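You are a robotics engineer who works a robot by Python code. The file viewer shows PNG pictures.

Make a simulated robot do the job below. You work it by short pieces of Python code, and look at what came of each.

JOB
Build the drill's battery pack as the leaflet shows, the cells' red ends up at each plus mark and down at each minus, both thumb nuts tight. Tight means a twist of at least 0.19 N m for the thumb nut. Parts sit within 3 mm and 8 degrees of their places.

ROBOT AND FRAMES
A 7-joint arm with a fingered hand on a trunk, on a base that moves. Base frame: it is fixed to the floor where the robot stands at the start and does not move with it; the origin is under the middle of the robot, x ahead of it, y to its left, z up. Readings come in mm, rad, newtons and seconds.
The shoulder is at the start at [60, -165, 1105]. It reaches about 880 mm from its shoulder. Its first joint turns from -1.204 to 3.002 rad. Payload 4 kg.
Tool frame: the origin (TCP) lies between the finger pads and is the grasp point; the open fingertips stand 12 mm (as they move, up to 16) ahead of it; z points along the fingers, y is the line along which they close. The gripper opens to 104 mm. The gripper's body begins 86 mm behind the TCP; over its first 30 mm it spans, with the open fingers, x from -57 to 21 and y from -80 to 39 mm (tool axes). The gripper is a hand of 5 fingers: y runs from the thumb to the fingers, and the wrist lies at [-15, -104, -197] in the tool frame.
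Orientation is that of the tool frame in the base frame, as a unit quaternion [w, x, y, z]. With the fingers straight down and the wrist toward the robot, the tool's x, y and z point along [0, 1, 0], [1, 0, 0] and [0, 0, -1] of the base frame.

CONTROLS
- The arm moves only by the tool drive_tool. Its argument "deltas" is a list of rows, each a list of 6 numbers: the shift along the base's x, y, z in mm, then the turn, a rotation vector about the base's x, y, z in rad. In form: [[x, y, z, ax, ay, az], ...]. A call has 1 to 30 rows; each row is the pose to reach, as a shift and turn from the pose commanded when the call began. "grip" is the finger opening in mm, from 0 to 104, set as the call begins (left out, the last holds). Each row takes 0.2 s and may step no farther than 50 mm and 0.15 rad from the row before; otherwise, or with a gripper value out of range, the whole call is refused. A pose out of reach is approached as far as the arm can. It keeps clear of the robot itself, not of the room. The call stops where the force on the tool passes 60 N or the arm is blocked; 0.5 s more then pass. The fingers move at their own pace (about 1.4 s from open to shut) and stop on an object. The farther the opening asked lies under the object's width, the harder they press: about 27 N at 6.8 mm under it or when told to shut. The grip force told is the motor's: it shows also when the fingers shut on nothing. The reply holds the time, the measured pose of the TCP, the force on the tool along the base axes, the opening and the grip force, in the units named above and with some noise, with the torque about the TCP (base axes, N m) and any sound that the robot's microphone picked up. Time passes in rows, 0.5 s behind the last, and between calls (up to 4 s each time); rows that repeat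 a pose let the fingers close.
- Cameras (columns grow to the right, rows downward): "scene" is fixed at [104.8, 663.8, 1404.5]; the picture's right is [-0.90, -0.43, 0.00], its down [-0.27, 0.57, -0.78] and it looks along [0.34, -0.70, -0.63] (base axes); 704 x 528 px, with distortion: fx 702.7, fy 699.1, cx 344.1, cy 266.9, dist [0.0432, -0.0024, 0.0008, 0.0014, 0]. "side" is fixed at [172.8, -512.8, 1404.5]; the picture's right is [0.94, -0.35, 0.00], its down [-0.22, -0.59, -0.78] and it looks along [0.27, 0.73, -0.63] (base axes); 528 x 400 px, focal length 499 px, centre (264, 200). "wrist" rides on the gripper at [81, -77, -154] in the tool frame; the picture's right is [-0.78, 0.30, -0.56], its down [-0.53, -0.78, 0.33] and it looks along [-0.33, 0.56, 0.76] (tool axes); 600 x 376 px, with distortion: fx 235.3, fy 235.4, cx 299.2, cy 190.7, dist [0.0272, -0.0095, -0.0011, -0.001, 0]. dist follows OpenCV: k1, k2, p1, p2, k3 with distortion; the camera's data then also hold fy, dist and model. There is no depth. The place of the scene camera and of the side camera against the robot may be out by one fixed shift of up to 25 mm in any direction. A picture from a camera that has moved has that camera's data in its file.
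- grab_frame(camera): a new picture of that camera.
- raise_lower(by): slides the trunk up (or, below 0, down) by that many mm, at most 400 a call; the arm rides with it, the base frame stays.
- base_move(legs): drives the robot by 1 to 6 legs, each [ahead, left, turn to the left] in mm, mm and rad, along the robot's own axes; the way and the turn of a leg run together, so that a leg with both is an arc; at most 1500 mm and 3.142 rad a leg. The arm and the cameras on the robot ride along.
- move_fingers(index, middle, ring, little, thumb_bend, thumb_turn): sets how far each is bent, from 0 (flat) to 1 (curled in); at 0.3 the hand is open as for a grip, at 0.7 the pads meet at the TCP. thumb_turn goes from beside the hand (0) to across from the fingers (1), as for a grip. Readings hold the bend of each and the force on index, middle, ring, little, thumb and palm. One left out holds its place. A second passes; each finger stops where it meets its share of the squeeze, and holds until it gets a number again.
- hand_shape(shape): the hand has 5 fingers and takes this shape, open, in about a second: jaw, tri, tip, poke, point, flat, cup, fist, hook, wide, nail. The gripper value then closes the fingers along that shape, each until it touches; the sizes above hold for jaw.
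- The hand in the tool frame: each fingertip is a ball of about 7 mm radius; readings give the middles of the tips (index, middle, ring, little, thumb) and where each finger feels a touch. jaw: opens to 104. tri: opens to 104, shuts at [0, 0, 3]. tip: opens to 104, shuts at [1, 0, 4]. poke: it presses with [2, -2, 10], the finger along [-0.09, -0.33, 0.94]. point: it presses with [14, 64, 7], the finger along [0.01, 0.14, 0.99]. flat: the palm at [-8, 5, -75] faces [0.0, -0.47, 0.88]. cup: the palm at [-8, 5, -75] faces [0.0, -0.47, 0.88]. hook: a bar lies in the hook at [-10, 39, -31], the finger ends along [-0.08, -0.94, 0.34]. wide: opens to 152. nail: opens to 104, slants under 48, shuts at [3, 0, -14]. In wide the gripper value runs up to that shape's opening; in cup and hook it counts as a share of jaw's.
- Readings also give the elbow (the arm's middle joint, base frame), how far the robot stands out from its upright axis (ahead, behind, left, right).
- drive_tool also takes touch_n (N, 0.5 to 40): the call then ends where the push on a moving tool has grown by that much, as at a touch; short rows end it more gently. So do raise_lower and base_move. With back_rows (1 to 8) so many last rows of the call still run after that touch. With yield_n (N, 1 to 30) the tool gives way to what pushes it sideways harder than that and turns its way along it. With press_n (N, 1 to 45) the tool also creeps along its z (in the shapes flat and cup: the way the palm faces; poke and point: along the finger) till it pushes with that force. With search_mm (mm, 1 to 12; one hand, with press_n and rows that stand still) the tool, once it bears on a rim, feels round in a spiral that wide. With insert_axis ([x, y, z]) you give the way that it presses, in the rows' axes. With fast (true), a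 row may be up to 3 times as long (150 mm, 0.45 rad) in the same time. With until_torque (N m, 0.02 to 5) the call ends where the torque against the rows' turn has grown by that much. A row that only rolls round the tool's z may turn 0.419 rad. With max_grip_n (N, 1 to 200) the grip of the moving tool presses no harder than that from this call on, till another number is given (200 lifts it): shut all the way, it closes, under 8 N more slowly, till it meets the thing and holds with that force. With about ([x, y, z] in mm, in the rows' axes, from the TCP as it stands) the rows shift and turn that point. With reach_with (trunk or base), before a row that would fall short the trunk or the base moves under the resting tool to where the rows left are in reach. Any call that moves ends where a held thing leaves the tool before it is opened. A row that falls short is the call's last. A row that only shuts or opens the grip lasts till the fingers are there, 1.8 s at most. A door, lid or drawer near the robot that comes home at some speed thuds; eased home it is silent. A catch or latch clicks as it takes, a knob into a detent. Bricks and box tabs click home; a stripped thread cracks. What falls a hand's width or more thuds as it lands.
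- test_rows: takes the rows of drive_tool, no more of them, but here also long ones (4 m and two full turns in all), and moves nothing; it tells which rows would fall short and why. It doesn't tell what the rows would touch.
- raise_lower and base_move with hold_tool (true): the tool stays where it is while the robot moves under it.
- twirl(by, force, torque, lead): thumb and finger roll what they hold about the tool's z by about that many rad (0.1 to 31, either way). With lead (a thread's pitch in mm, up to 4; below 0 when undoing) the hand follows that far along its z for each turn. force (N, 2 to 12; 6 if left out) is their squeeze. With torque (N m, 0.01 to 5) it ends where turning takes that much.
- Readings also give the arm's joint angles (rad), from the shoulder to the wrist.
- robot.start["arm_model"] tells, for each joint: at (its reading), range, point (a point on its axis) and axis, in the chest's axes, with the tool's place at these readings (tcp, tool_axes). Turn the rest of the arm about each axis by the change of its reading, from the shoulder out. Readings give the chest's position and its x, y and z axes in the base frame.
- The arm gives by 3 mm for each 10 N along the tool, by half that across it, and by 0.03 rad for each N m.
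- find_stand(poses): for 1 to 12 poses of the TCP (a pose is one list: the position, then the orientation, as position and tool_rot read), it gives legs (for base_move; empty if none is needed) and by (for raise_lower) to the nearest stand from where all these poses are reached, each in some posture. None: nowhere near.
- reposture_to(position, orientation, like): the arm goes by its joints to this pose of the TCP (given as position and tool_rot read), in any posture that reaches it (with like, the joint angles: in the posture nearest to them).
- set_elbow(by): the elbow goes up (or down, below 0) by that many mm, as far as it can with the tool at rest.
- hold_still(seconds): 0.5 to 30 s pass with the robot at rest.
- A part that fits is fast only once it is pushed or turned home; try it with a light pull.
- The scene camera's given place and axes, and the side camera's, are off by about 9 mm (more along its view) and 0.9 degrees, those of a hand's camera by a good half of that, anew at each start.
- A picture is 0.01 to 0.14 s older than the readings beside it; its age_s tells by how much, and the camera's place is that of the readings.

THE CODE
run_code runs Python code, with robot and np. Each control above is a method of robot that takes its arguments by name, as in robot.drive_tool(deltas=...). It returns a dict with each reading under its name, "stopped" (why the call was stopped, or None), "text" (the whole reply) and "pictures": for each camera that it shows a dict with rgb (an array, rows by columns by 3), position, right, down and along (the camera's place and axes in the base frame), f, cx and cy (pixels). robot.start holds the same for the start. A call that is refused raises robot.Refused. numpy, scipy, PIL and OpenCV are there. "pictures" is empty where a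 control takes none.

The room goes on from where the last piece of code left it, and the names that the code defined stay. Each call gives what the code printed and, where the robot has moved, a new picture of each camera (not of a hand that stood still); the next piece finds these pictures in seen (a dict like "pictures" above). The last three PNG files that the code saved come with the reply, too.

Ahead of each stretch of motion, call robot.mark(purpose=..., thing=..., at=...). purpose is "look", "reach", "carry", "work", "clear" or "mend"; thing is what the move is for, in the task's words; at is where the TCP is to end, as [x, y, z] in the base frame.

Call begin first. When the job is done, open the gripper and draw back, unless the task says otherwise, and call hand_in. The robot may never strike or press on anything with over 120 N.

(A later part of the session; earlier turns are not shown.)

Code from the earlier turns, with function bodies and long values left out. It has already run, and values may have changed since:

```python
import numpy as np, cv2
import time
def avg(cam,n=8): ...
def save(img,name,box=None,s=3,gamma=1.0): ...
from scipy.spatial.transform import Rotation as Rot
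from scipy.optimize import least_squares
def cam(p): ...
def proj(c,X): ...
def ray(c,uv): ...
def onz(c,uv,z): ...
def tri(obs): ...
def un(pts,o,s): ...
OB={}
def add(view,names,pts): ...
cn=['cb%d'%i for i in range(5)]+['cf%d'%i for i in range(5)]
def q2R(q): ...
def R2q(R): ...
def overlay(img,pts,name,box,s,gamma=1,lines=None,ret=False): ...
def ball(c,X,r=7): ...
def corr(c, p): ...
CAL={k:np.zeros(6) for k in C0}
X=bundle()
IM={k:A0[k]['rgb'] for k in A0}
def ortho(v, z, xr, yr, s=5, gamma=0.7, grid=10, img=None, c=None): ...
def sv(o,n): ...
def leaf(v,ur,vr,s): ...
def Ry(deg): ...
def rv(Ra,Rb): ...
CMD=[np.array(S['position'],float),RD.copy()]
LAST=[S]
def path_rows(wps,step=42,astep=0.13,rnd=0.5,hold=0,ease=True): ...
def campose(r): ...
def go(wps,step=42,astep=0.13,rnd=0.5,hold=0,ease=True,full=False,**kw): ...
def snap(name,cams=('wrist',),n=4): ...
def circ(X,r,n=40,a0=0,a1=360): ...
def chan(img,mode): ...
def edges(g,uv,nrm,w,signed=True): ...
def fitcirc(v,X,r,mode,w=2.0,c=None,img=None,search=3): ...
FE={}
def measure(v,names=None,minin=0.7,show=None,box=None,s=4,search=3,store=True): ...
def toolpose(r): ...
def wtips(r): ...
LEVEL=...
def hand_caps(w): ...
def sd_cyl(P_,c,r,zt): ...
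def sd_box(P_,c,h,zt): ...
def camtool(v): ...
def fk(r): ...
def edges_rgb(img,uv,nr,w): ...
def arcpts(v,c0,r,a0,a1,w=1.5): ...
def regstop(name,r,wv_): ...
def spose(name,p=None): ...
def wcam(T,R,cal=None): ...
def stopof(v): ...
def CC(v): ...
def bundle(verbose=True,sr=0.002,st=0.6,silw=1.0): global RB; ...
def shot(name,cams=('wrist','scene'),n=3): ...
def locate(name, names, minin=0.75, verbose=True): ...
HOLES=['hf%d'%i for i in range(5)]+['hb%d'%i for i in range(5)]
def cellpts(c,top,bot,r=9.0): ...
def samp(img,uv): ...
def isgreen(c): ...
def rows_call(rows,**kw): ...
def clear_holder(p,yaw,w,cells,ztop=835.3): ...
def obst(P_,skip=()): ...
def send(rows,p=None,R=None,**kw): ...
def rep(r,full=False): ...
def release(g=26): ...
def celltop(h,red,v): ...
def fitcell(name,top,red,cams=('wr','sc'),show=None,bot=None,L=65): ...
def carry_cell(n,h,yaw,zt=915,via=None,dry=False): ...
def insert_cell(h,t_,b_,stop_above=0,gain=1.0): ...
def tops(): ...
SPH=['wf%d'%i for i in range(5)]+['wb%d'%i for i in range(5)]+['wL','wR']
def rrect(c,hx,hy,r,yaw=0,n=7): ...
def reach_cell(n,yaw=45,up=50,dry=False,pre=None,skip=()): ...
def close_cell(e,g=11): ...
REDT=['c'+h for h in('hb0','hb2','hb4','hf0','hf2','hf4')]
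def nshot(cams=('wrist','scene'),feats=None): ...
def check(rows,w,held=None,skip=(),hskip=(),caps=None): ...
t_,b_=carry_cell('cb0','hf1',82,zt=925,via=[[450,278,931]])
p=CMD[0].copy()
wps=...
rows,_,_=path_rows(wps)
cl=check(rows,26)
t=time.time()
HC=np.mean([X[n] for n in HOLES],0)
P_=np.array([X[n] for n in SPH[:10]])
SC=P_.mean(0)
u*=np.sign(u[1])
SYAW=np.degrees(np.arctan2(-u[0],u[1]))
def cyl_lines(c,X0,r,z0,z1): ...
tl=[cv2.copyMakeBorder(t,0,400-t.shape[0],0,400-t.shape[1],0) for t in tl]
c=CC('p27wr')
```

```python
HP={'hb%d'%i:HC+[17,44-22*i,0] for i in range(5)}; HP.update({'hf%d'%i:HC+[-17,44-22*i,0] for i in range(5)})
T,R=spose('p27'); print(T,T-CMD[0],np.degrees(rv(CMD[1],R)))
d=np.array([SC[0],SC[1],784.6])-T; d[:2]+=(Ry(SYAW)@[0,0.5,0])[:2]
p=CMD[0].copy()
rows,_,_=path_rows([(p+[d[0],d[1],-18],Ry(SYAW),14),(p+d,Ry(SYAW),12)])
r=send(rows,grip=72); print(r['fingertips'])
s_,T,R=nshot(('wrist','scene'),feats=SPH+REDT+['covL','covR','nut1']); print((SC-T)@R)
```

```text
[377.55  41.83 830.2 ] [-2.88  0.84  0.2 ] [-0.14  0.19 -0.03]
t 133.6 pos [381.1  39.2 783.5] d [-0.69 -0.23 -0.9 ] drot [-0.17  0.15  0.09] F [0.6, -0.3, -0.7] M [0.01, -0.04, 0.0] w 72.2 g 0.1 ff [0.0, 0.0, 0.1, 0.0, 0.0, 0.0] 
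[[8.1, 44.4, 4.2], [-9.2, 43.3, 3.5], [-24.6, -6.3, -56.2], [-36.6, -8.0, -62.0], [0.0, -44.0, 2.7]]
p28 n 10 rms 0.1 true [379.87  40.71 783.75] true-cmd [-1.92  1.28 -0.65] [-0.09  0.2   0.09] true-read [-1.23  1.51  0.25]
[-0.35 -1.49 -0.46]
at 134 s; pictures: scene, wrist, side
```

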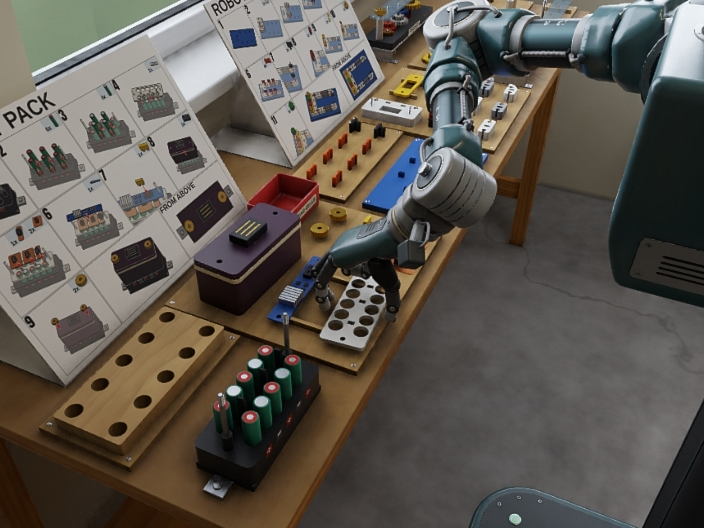

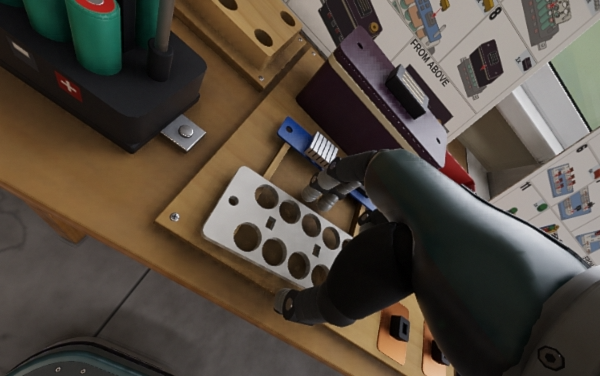

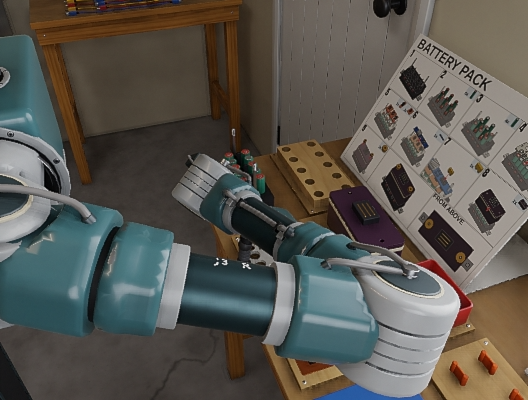

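```python
d=np.r_[(Ry(SYAW)@[0,-1.2,0])[:2],1.0]
r=send([d,d,d,d,d,d],grip=0,max_grip_n=12); print(r['fingertips'])
def fitpose(name,feats,p0,cams=('wr','sc'),prior=(3,3,1.0,0.02,0.02,0.03),minin=0.7,show=None,search=(3,1)):
    # feats: name -> (local xyz, radius, mode); pose p = (xyz, rotvec)
    p=np.array(p0,float); p00=p.copy()
    W=lambda p,L:np.atleast_2d(L)@Rot.from_rotvec(p[3:]).as_matrix().T+p[:3]
    for se in search:
        obs=[]
        for k in cams:
            v=name+k
            for n,(L,r_,m_) in feats.items():
                f=fitcirc(v,W(p,L)[0],r_,m_,search=se)
                if f and f['inl']>=minin and abs(f['dr'])<0.8: obs.append((v,n,np.array(L,float),f))
        cs={name+k:CC(name+k) for k in cams}
        def res(p): return np.concatenate([(p-p00)/prior]+[(proj(cs[v],W(p,L))[0]-f['uv'])/0.12 for v,n,L,f in obs])
        s=least_squares(res,p,loss='soft_l1',f_scale=2,x_scale='jac'); p=s.x
    sd=np.sqrt(np.diag(np.linalg.inv(s.jac.T@s.jac)))
    print('pose',p[:3],np.degrees(p[3:]),'sd',sd[:3],np.degrees(sd[3:]),'n',{k:sum(o[0]==name+k for o in obs) for k in cams},'rms',(np.sqrt((s.fun[6:]**2).mean())*.12).round(2))
    return p,obs
SPF={'wL':([0,64,0],3.2,'dark'),'wR':([0,-64,0],3.2,'dark')}
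for i in range(5): SPF['wf%d'%i]=([-17,44-22*i,0],9.45,'dark'); SPF['wb%d'%i]=([17,44-22*i,0],9.45,'dark')
s_,T,R=nshot(('wrist','scene'),feats=SPH*0+['covL','covR','nut1']+REDT)
ps,obs=fitpose(s_,SPF,[*SC,0,0,np.radians(SYAW)]); print((ps[:3]-T)@R)
```

```text
t 135.3 pos [380.2  39.1 784.9] d [-0.39 -0.23 -0.5 ] drot [-0.17  0.15  0.09] F [0.5, 0.5, -0.5] M [0.04, 0.0, -0.03] w 53.3 g 12.3 ff [5.6, 5.3, 0.0, 0.0, 11.0, 0.0] 
    mean force: [-0.15, 0.02, -0.02]
    touch: [[8.9, 27.9, 4.2], [-8.1, 28.4, 3.8], -, -, [0.0, -31.6, 2.0]]
[[8.9, 32.4, 4.2], [-7.4, 33.5, 4.4], [-24.6, -6.4, -62.1], [-35.5, -6.8, -66.7], [-0.2, -36.5, 3.3]]
p29 n 2 rms 0.07 true [378.69  39.92 784.48] true-cmd [-1.9   0.59 -0.92] [-0.06  0.2   0.05] true-read [-1.51  0.82 -0.42]
pose [377.77  40.36 784.26] [0.15 0.12 4.97] sd [0.06 0.06 0.1 ] [0.11 0.17 0.06] n {'wr': 8, 'sc': 10} rms 0.08
[ 0.53 -0.87  0.23]
at 135 s; pictures: scene, wrist, side
```

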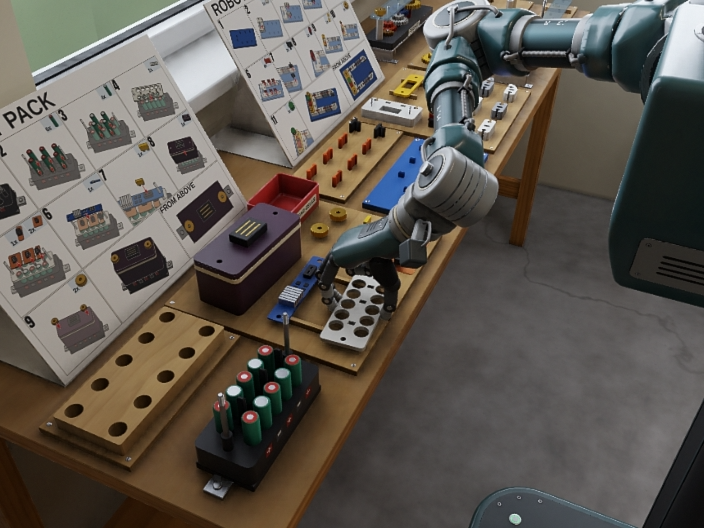

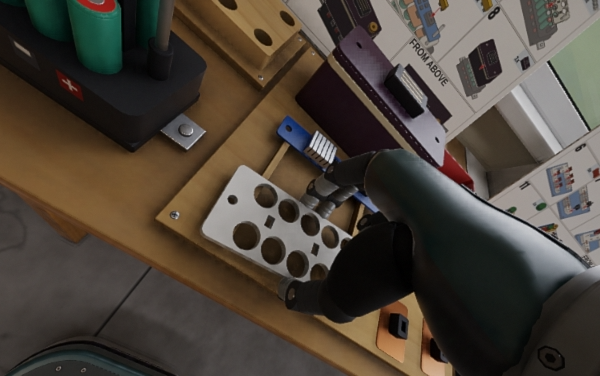

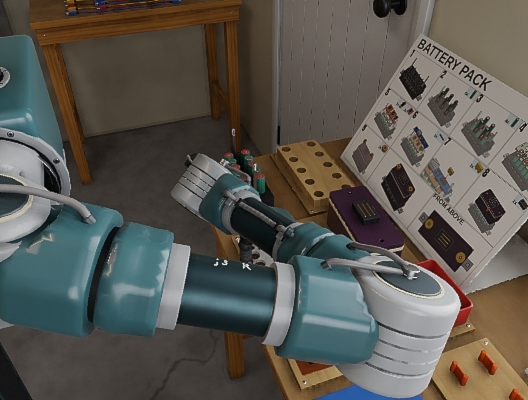

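```python
RH=[]
for n in cn:
    m_='h_'+n; RH.append(m_); X[m_]=np.array([X[n][0],X[n][1],793.]); FE[m_]=(9.4,'dark')
zs=[]
f={n:fitcirc('p27sc',X[n],*FE[n],search=5) for n in RH}
for n in RH:
    c=CC('p27sc'); d=ray(c,f[n]['uv'])[0]; k=((X[n]-c['t'])[:2]@d[:2])/(d[:2]@d[:2]); zs.append(c['t'][2]+k*d[2])
print(np.round(zs,1),[round(f[n]['dr'],1) for n in RH],[f[n]['inl'] for n in RH])
for n in RH: X[n][2]=np.median(zs)
measure('p27sc',RH)
measure('p20wr',['h_cf0','h_cf1','h_cf2','h_cb1','h_cb2'],search=1); measure('p21wr',['h_cf0','h_cf1','h_cf2','h_cb1','h_cb2'],search=1)
measure('p22wr',['h_cf0','h_cf1','h_cf2','h_cf3','h_cb1','h_cb2'],search=1); measure('p24wr',['h_cf3','h_cf4','h_cb3','h_cb4'],search=1); measure('p26wr',['h_cf2','h_cf3','h_cb2','h_cb3'],search=1); measure('p27wr',['h_cf2','h_cf3','h_cf4','h_cb3','h_cb4'],search=1)
for n in RH:
    if len(OB[n])>1: X[n]=tri([(CC(v),uv) for v,uv in OB[n].items()]); print(n,X[n],len(OB[n]))
LEVEL.append(RH)
robot.mark(purpose='carry',thing='spacer plate, over the studs and cells',at=[float(HC[0]),float(HC[1]),825.6])
p=CMD[0].copy(); t=np.array([HC[0]+0.9+2.0,HC[1]-0.5-0.5,891.0])
rows,_,_=path_rows([(p+[0,0,15],CMD[1],10),(p+[3,8,90],CMD[1],30),([p[0]+10,105,910],Ry(3),35),([t[0],t[1]-15,908],Ry(0),38),([t[0],t[1],901],Ry(0),15),(t,Ry(0),8)])
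PL=np.vstack([rrect([0,0,z],72,29.3,4) for z in(0,6)]+[np.c_[np.linspace(-72,72,30),np.full(30,y),np.full(30,6)] for y in(-29,-15,0,15,29)])
cl=check(rows,58,held=PL,hskip=('table',))
if cl>1.5:
    r=send(rows); s_,T,R=nshot(('wrist','scene','side'),feats=RH+REDT)
```

```text
[789.4 789.5 789.6 789.3 789.3 789.5 789.4 789.5 789.2 789.6] [np.float64(0.2), np.float64(0.2), np.float64(0.1), np.float64(0.1), np.float64(0.1), np.float64(0.2), np.float64(0.2), np.float64(0.1), np.float64(0.1), np.float64(0.0)] [np.float64(0.975), np.float64(1.0), np.float64(0.975), np.float64(1.0), np.float64(1.0), np.float64(1.0), np.float64(1.0), np.float64(1.0), np.float64(1.0), np.float64(0.975)]
p27sc h_cb0(-0.3 0.2 r0.2 0.97) h_cb1(-0.1 -0.0 r0.2 1.00) h_cb2(-0.1 -0.0 r0.1 0.97) h_cb3(-0.0 0.1 r0.1 1.00) h_cb4(0.0 0.1 r0.1 1.00) h_cf0(-0.2 0.0 r0.2 1.00) h_cf1(-0.1 0.1 r0.2 1.00) h_cf2(-0.2 0.0 r0.1 1.00) h_cf3(0.0 0.1 r0.1 1.00) h_cf4(-0.2 -0.1 r0.1 0.97)
p20wr h_cf0(-0.0 -0.1 r0.1 1.00) h_cf1(-0.1 -0.1 r0.1 1.00) h_cb1(-0.1 -0.1 r0.0 1.00) h_cb2(-0.1 -0.2 r0.0 1.00)
p21wr h_cf0(0.1 -0.3 r0.4 1.00) h_cf1(-0.1 -0.2 r0.3 1.00) h_cf2(0.1 -0.3 r0.3 1.00) h_cb1(0.1 -0.1 r0.2 1.00) h_cb2(-0.0 -0.1 r0.1 1.00)
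p22wr h_cf0(0.0 -0.2 r0.1 1.00) h_cf1(-0.1 -0.2 r0.1 0.97) h_cf2(-0.0 -0.3 r0.0 1.00) h_cf3(-0.2 -0.2 r-0.1 0.80) h_cb1(0.0 -0.1 r0.1 1.00) h_cb2(0.0 -0.3 r0.1 1.00)
p24wr h_cf4(0.1 0.3 r0.0 1.00) h_cb3(0.0 0.1 r0.1 1.00) h_cb4(-0.0 0.3 r0.0 1.00)
p26wr h_cf2(-0.1 -0.1 r0.1 0.72) h_cf3(-0.3 -0.3 r0.1 1.00) h_cb2(-0.2 -0.1 r0.1 1.00) h_cb3(-0.3 -0.1 r0.1 1.00)
p27wr h_cf3(-0.2 0.1 r0.2 1.00) h_cf4(0.0 -0.0 r0.1 1.00) h_cb3(-0.1 0.1 r0.1 1.00) h_cb4(-0.1 -0.0 r0.1 1.00)
h_cb1 [589.35 295.78 789.44] 4
h_cb2 [589.33 253.85 789.37] 5
h_cb3 [589.44 211.66 789.21] 4
h_cb4 [589.43 169.64 789.34] 3
h_cf0 [529.35 337.74 789.53] 4
h_cf1 [529.31 295.8  789.59] 4
h_cf2 [529.39 253.77 789.29] 4
h_cf3 [529.48 211.75 789.25] 4
h_cf4 [529.49 169.57 789.26] 3
rows 13 clear [('held-sL', 5.0, 13.0), ('held-sR', 5.0, 13.0), ('table', 5.4, 0.0), ('sR', 29.8, 8.6), ('held-post33', 42.5, 13.0)]
t 138.2 pos [406.7 249.9 892.1] d [-0.6   1.29  1.1 ] drot [-0.32 -0.   -0.  ] F [0.4, 0.4, -0.3] M [0.02, -0.01, 0.01] w 53.3 g 11.9 ff [5.9, 5.4, 0.0, 0.0, 11.1, 0.0] 
    touch: [[8.9, 28.2, 3.9], [-9.6, 28.1, 4.4], -, -, [-0.1, -31.4, 3.2]]
p30 n 7 rms 0.07 true [405.12 250.36 890.86] true-cmd [-2.19  1.75 -0.14] [-0.24  0.01 -0.18] true-read [-1.58  0.46 -1.24]
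at 138 s; pictures: scene, wrist, side
```

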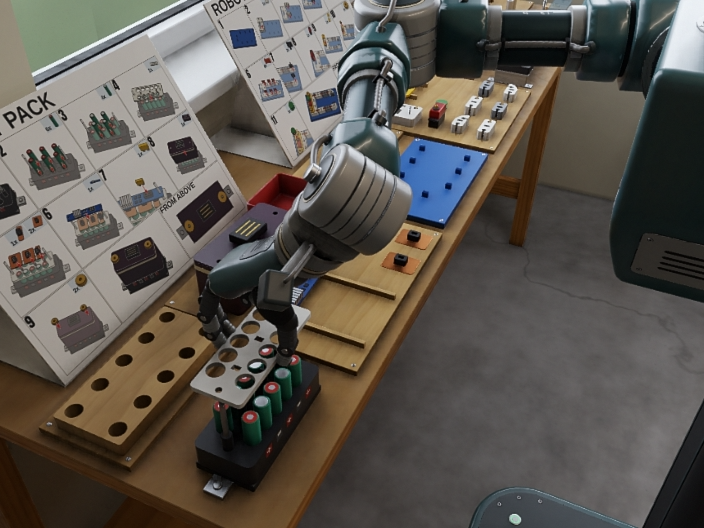

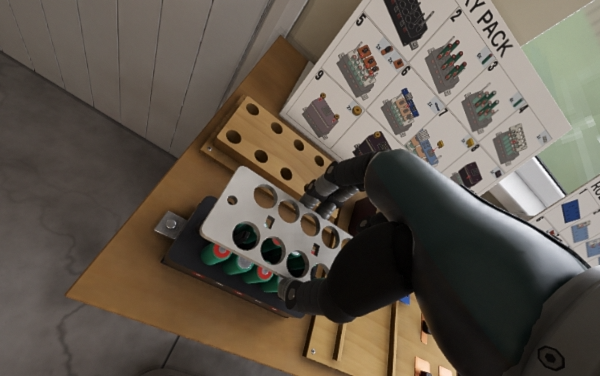

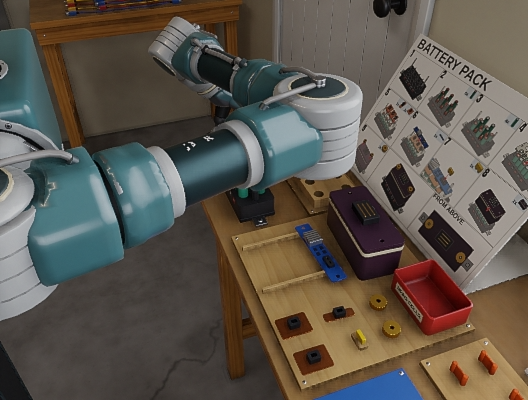

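```python
def inhand(ps,s0):
    T,R=spose(s0); return (ps[:3]-T)@R, R.T@Rot.from_rotvec(ps[3:]).as_matrix()
def fromhand(ih,s1):
    T,R=spose(s1); return np.r_[T+R@ih[0],Rot.from_matrix(R@ih[1]).as_rotvec()]
def Wp(p,L): return np.atleast_2d(np.array(L,float))@Rot.from_rotvec(p[3:]).as_matrix().T+p[:3]
IH=inhand(ps,'p29'); p0=fromhand(IH,'p30'); print(p0[:3],np.degrees(p0[3:]))
ps,obs=fitpose('p30',SPF,p0,prior=(1,1,0.6,0.01,0.01,0.01))
print([(v,n,f['sh'].round(2)) for v,n,L,f in obs])
print('L',HC+[0,64,80]-Wp(ps,[0,64,-6]),'R',HC+[0,-64,80]-Wp(ps,[0,-64,-6]))
def show_sp(s_,ps):
    for v,nm,bx in((s_+'wr','b.png',(150,155,350,325)),(s_+'sc','c.png',(180,300,330,500))):
        c=CC(v); overlay(IM[v],None,nm,bx,7,0.6,[proj(c,Wp(ps,circ(L,r_))) for L,r_,m_ in SPF.values()]+[proj(c,Wp(ps,rrect([0,0,0],29.3,72,4))),proj(c,rrect(HC,35.5,78,8))]+cyl_lines(c,HC+[0,64,0],3,820,879.5))
show_sp('p30',ps)
```

```text
[404.25 250.89 890.63] [-0.05 -0.08 -0.28]
pose [404.34 250.59 890.45] [-1.06  0.23 -0.38] sd [0.07 0.07 0.12] [0.12 0.17 0.06] n {'wr': 8, 'sc': 8} rms 0.07
[('p30wr', 'wL', array([-0.07,  0.1 ])), ('p30wr', 'wf0', array([-0.01, -0.12])), ('p30wr', 'wb0', array([0.02, 0.09])), ('p30wr', 'wf1', array([ 0.05, -0.13])), ('p30wr', 'wb1', array([-0.04,  0.08])), ('p30wr', 'wf2', array([-0.1 , -0.16])), ('p30wr', 'wb2', array([-0.1 ,  0.01])), ('p30wr', 'wb3', array([0.02, 0.05])), ('p30sc', 'wL', array([0.  , 0.01])), ('p30sc', 'wf0', array([ 0.02, -0.02])), ('p30sc', 'wb0', array([ 0.07, -0.09])), ('p30sc', 'wf1', array([0.08, 0.02])), ('p30sc', 'wb1', array([ 0.09, -0.1 ])), ('p30sc', 'wf2', array([-0.05, -0.03])), ('p30sc', 'wb2', array([-0.04, -0.05])), ('p30sc', 'wb3', array([-0.01, -0.02]))]
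L [[-0.34 -0.86 -2.88]] R [[ 0.52 -0.88 -5.25]]
at 138 s; pictures: b.png, c.png
```

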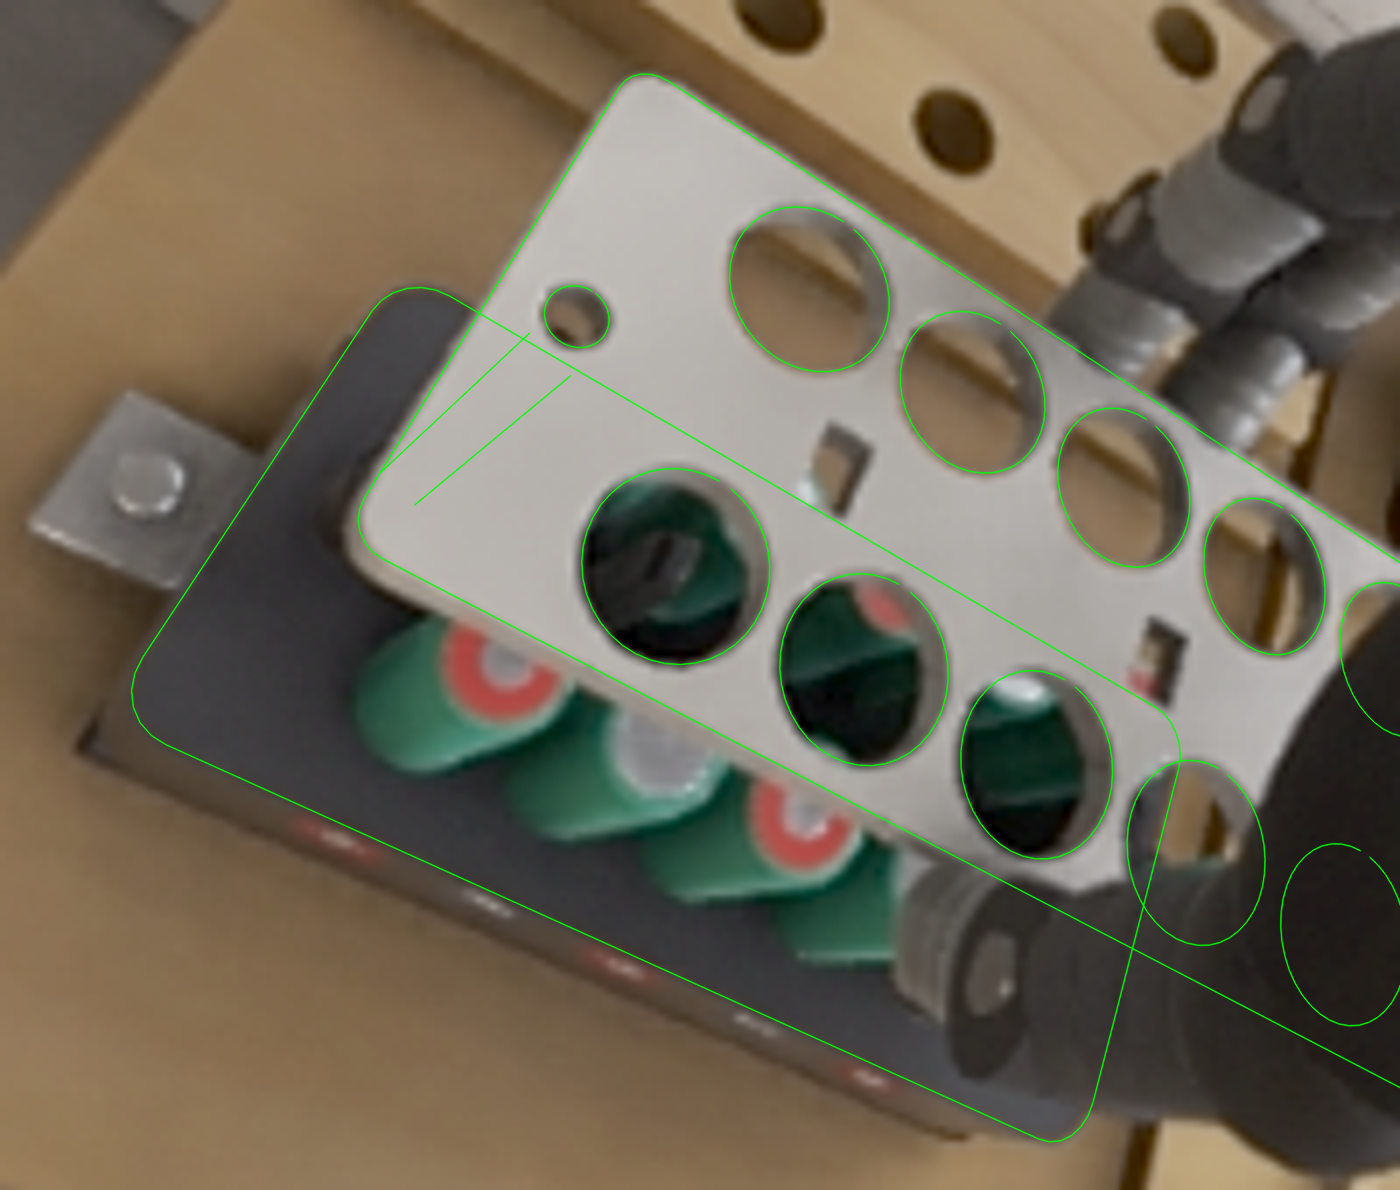

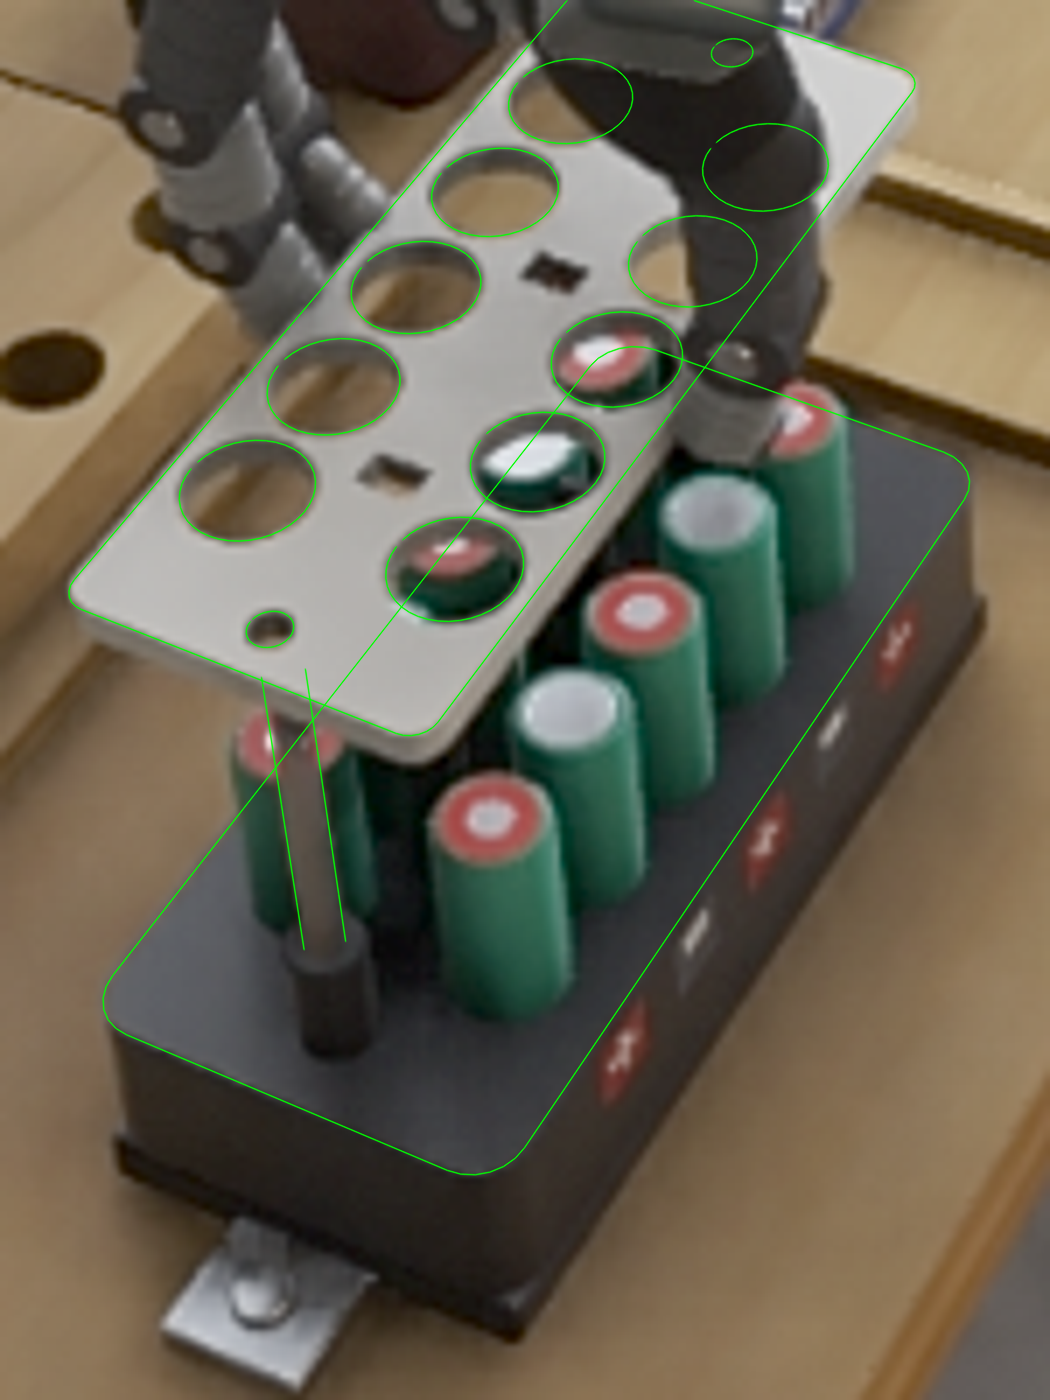

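```python
zs=[1,2.5,4,6,9,13,18,23,28,33,38,42,46,49,52,56,60,63,65,66.5,68]
rows=np.array([[0.1,-0.8,-z,0.015,-0.002,0.0066] for z in zs]); check(rows,58)
z0=LAST[0]['position'][2]; r=send(rows,touch_n=4); print('went',z0-r['position'][2])
s_,T,R=nshot(('wrist','scene'),feats=RH+REDT)
IH=inhand(ps,'p30'); ps=fromhand(IH,s_); print(ps[:3]-HC,np.degrees(ps[3:])); show_sp(s_,ps)
```

```text
rows 21 clear [('hf2', 0.1, 15.2), ('post-11', 3.0, 21.0), ('hb2', 3.0, 15.0), ('hf3', 8.9, 21.0), ('hb3', 10.2, 21.0)]
t 140.8 pos [404.7 249.6 866.1] d [-2.7   1.79  0.6 ] drot [ 0.11  0.28 -0.05] F [1.0, 0.5, -0.4] M [0.01, 0.01, -0.03] w 53.3 g 12.0 ff [6.3, 5.7, 0.1, 0.0, 11.3, 0.0] STOP
    touch: [[7.9, 27.7, 4.0], [-9.5, 28.1, 4.2], -, -, [0.4, -31.6, 2.7]]
    stopped in row 10: the force on the tool changed by as much as was asked; the commanded pose now lies on the row's line, as far along as the tool got
went 26.0
p31 n 7 rms 0.07 true [404.98 249.6  866.83] true-cmd [-2.43  1.79  1.33] [ 0.14  0.18 -0.15] true-read [0.28 0.   0.73]
[-0.21  0.22 66.04] [0.18 0.28 0.02]
at 141 s; pictures: scene, wrist, side, b.png, c.png
```

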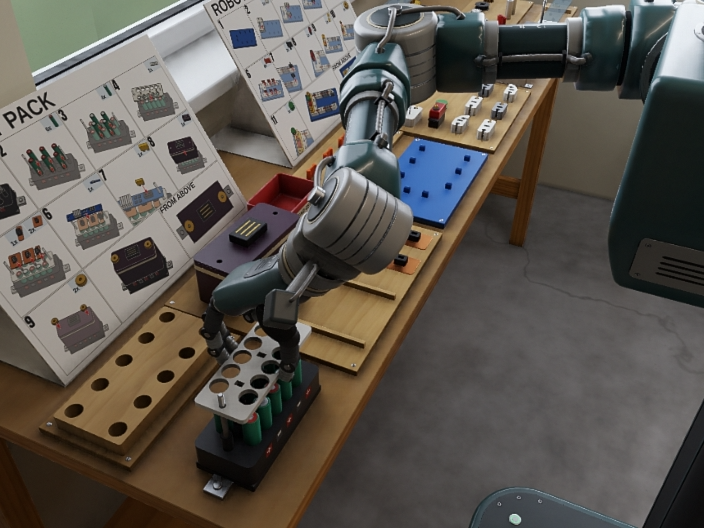

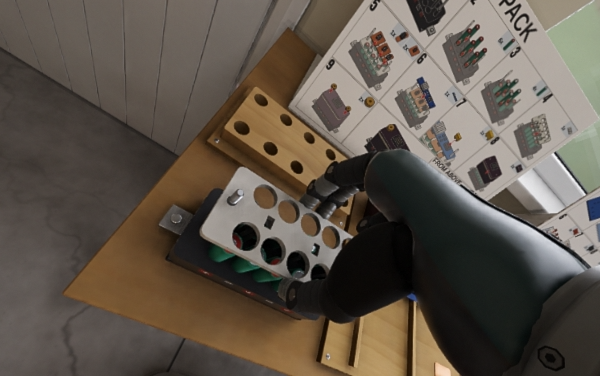

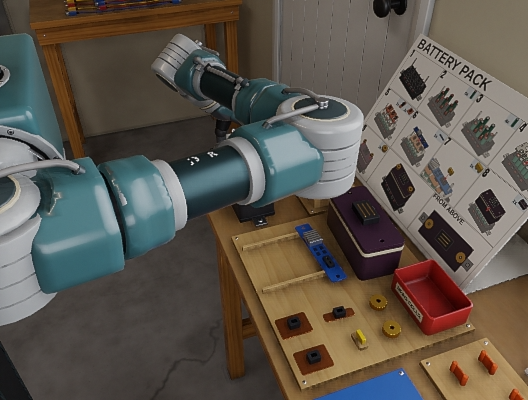

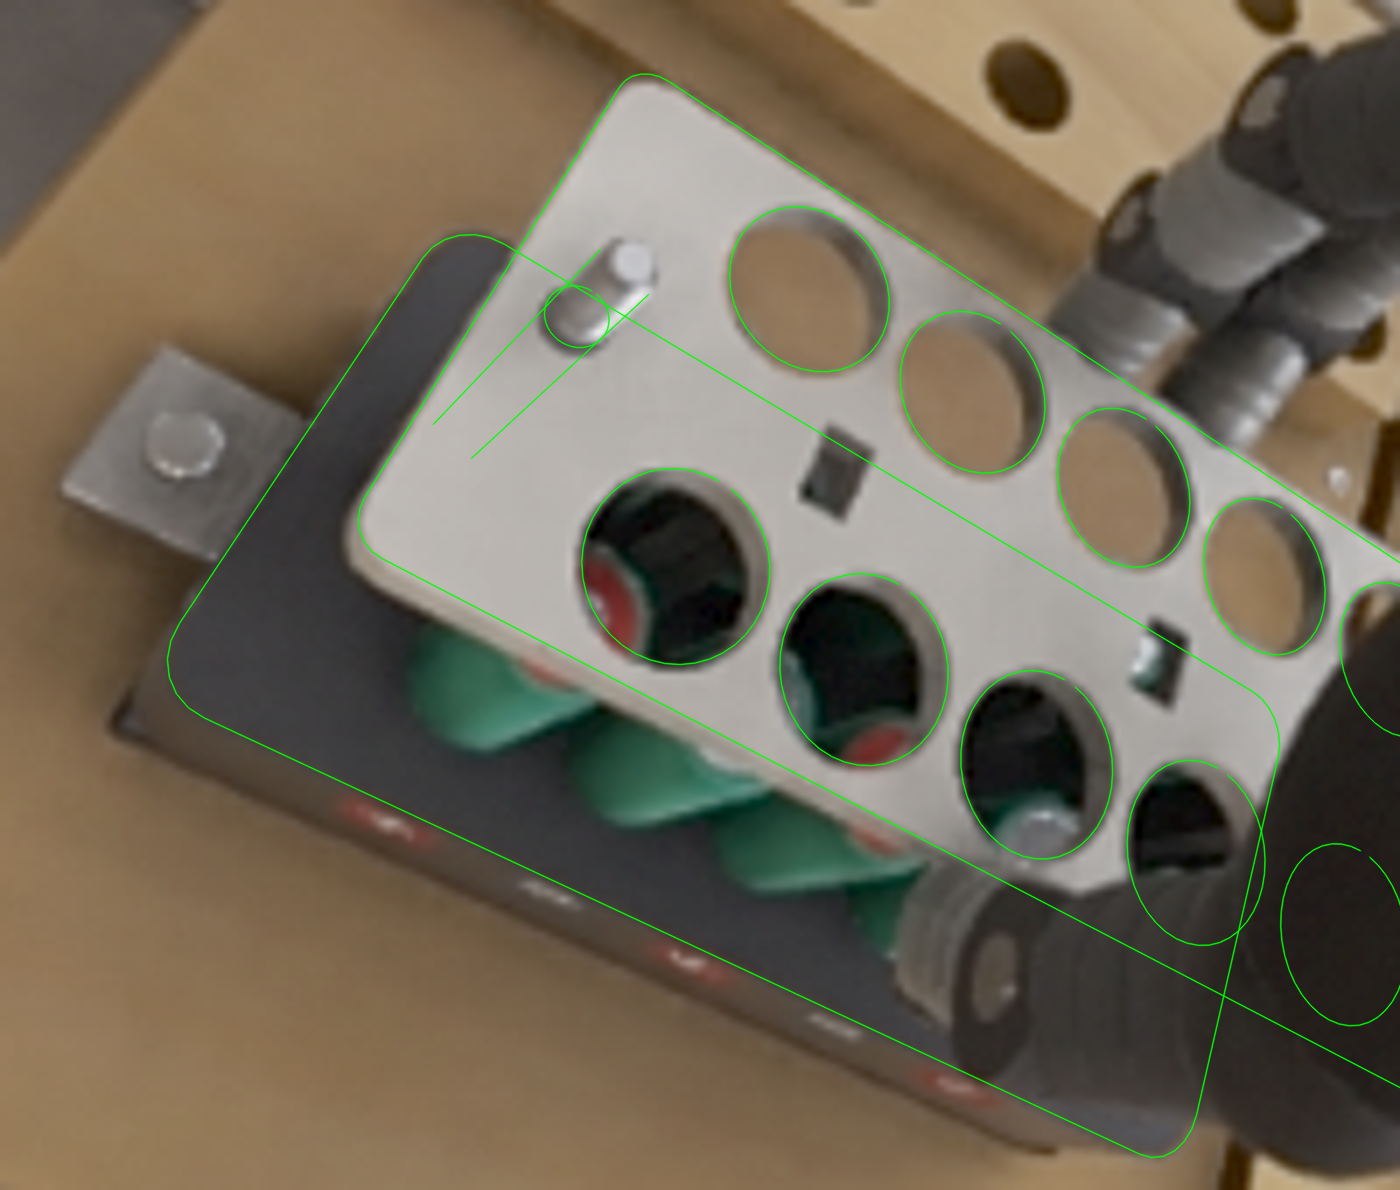

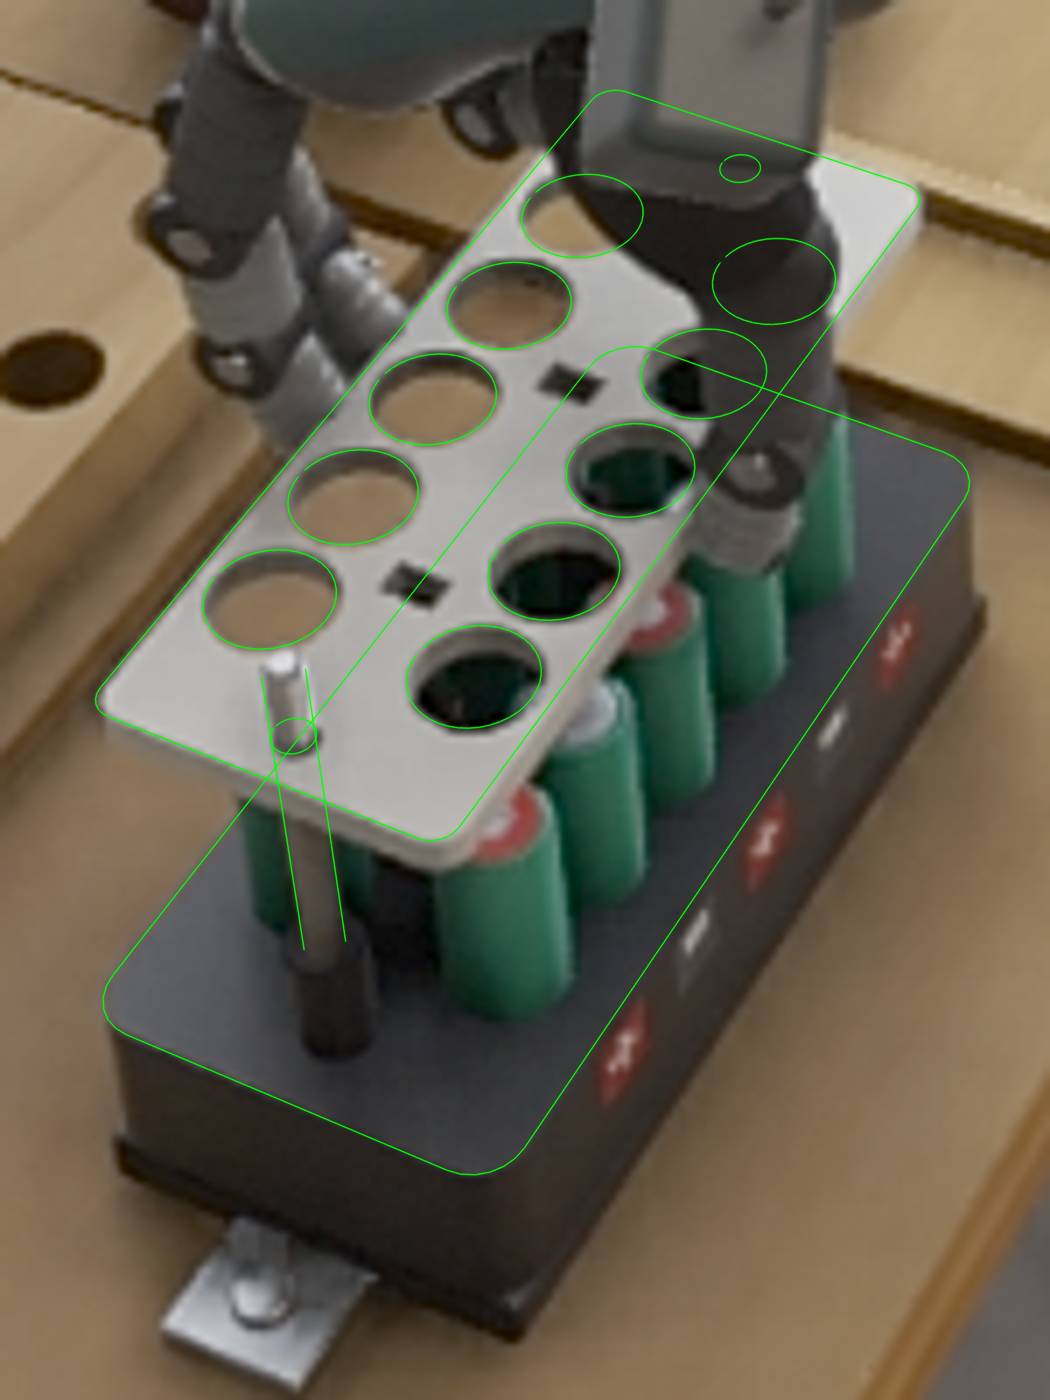

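```python
zs=[3,7,11,14,17,20,23,26,29,33,37,39.5,41.5,43.5]
rows=np.array([[0.0,0,-z,0,0,0] for z in zs])
z0=LAST[0]['position'][2]; r=send(rows,touch_n=7); print('went',z0-r['position'][2])
s_,T,R=nshot(('wrist','scene'),feats=RH+REDT)
ps=fromhand(IH,s_); print(ps[:3]-HC,np.degrees(ps[3:])); show_sp(s_,ps)
```

```text
t 143.9 pos [405.1 249.2 825.9] d [-2.3   1.39  3.9 ] drot [ 0.27  0.12 -0.05] F [0.8, 0.2, 5.2] M [-0.01, 0.02, -0.02] w 53.3 g 12.3 ff [5.9, 6.0, 0.0, 0.0, 11.8, 0.1] 
    touch: [[7.4, 27.7, 4.0], [-10.1, 27.9, 4.0], -, -, [-0.9, -31.0, 3.5]]
went 40.200000000000045
p32 n 11 rms 0.06 true [405.24 249.52 825.75] true-cmd [-2.16  1.71  3.75] [ 0.26  0.11 -0.06] true-read [ 0.14  0.32 -0.15]
[ 0.06  0.14 24.96] [0.3  0.21 0.11]
at 144 s; pictures: scene, wrist, side, b.png, c.png
```

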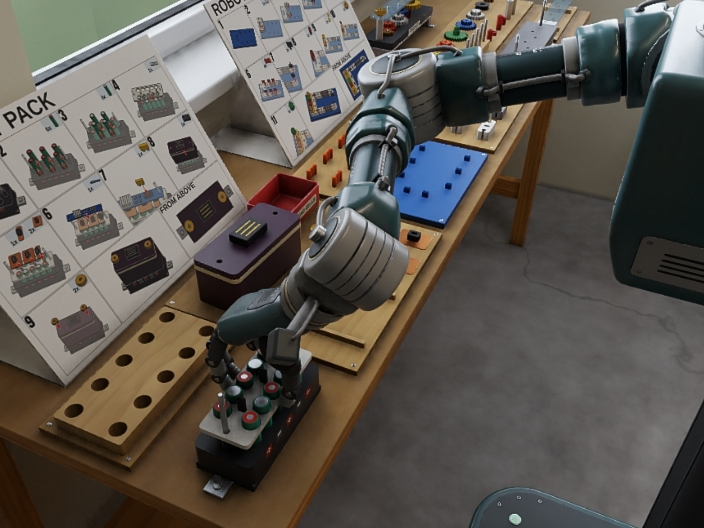

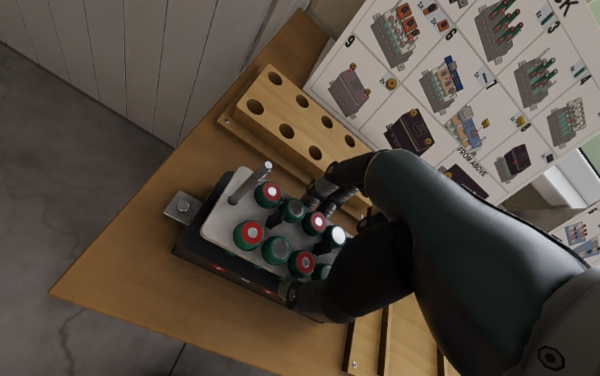

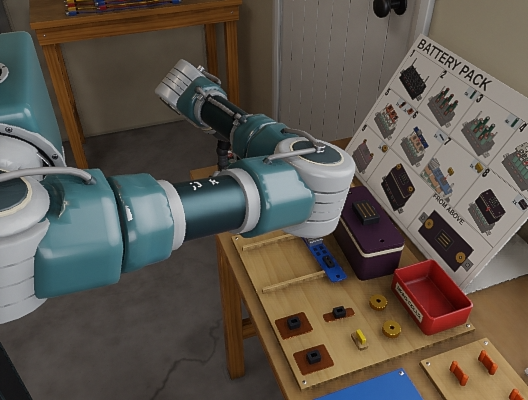

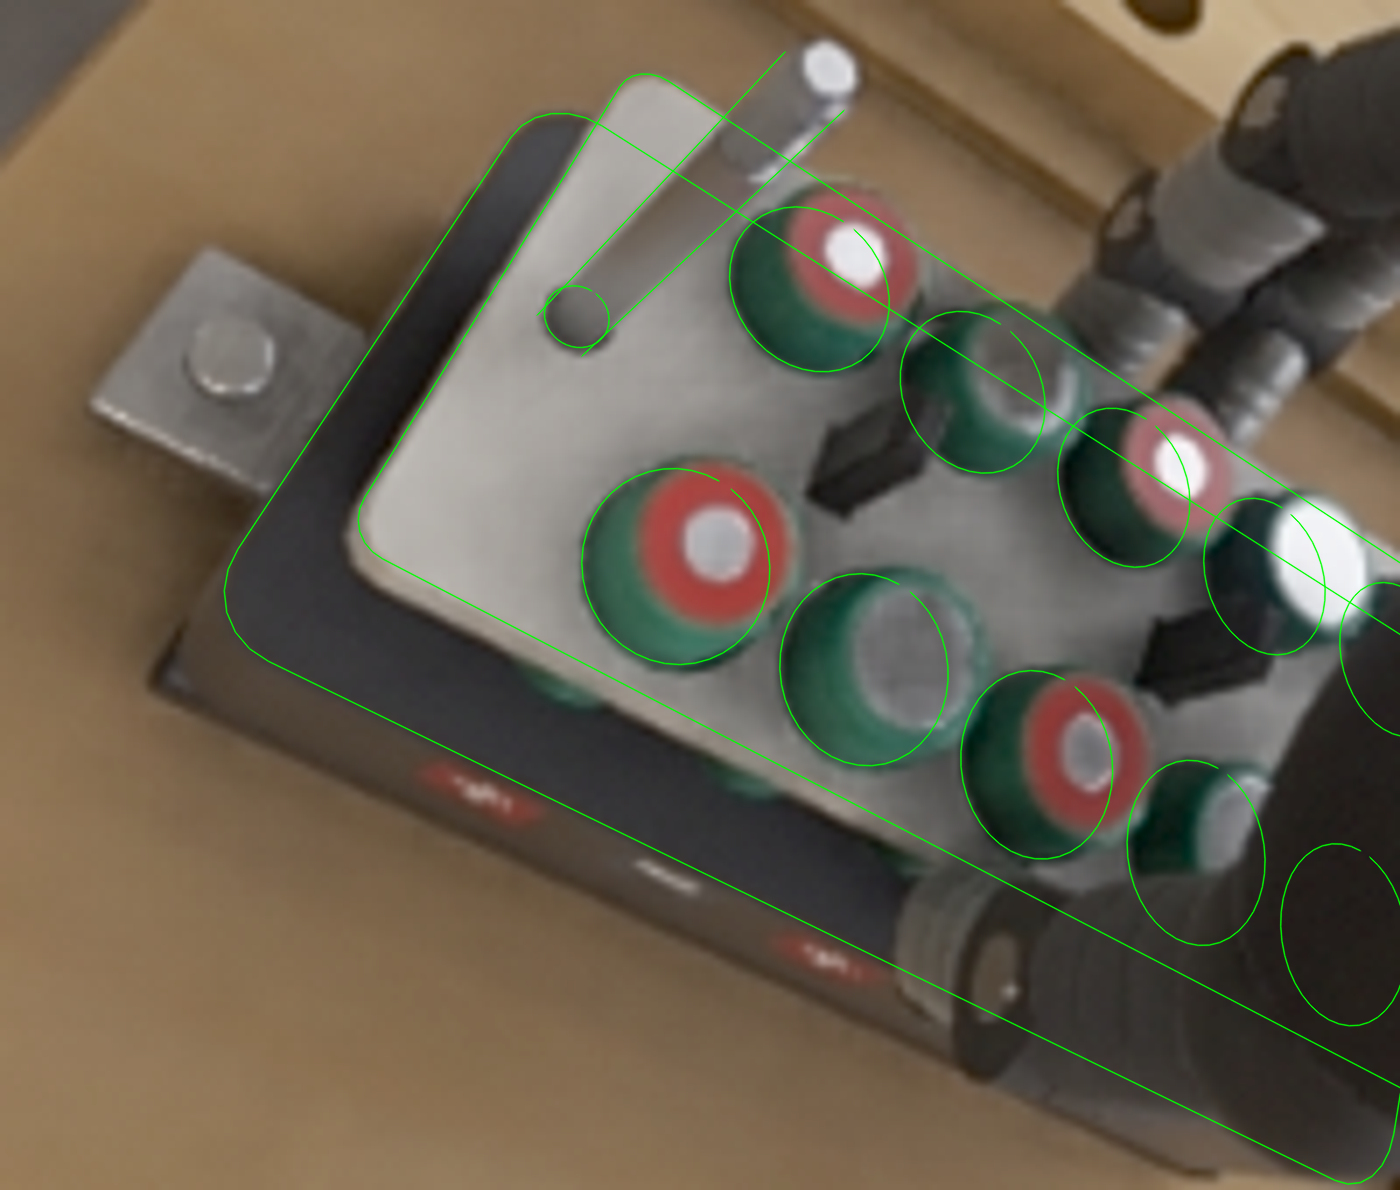

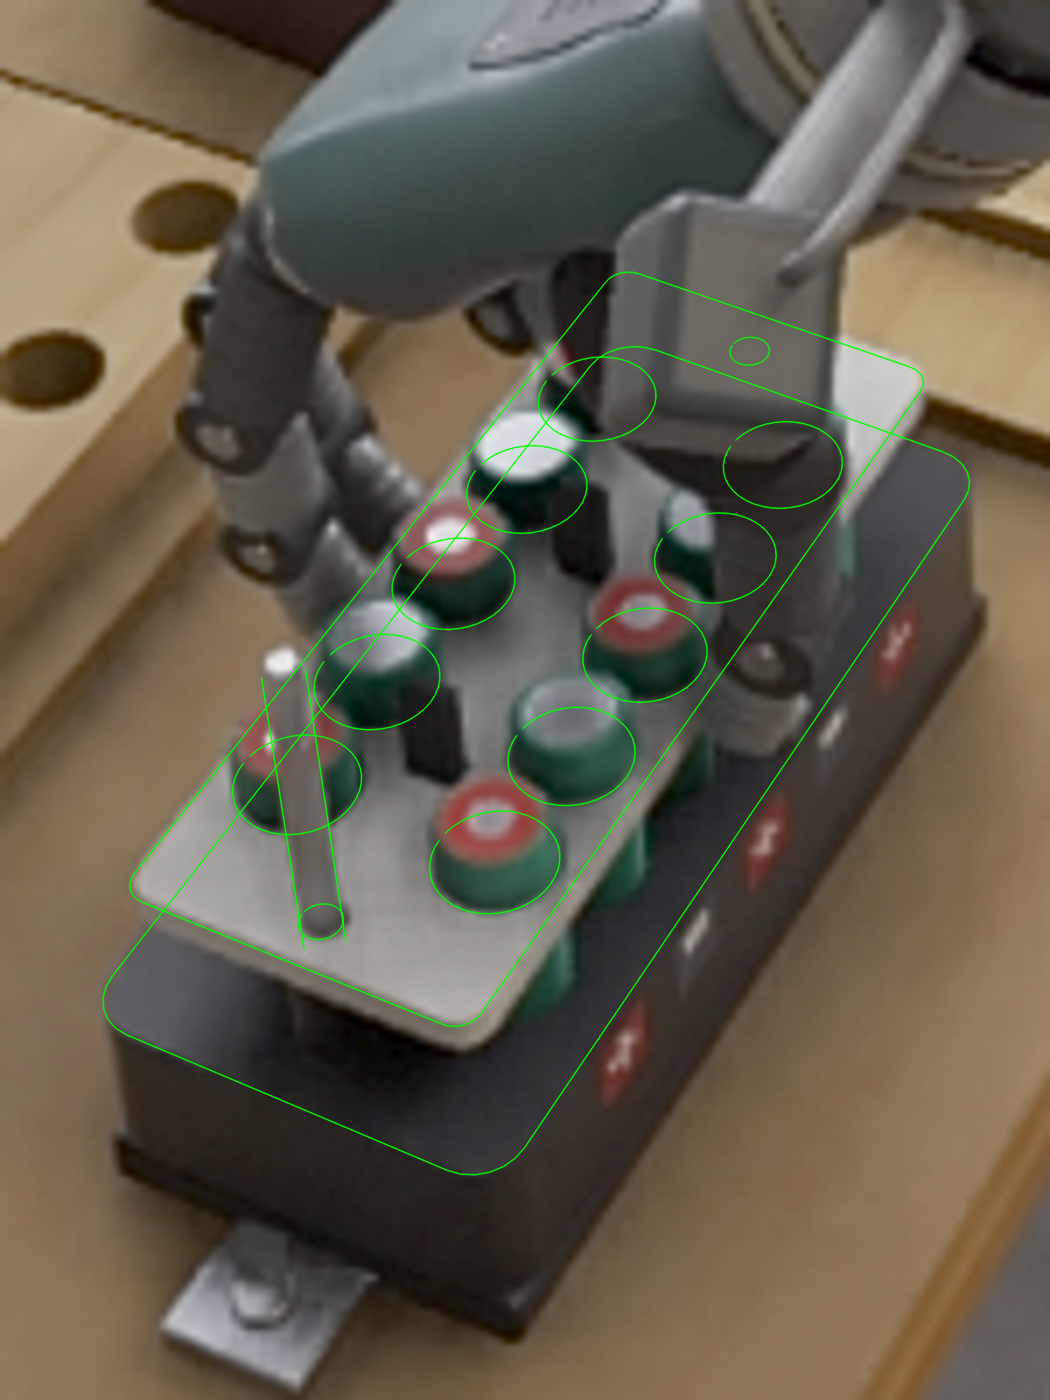

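```python
robot.mark(purpose='clear',thing='spacer plate in its place',at=[float(v) for v in CMD[0]+[0,0,3]])
r=send([[0,0,2],[0,0,3],[0,0,3]],grip=70)
save(IM['scene'],'a.png',(300,195,440,285),9,0.7)
save(IM['side'],'b.png',(265,285,410,385),9,0.7)
save(IM['p27wr'],'c.png',(325,285,430,376),9,0.6)
```

```text
t 145.0 pos [406.5 248.  827.7] d [-0.9   0.19  2.7 ] drot [0.19 0.2  0.03] F [-0.6, -0.2, -0.3] M [-0.03, 0.01, 0.0] w 69.2 g 0.0 ff [0.0, 0.0, 0.0, 0.0, 0.1, 0.0]
at 145 s; pictures: scene, wrist, side, a.png, b.png, c.png
```

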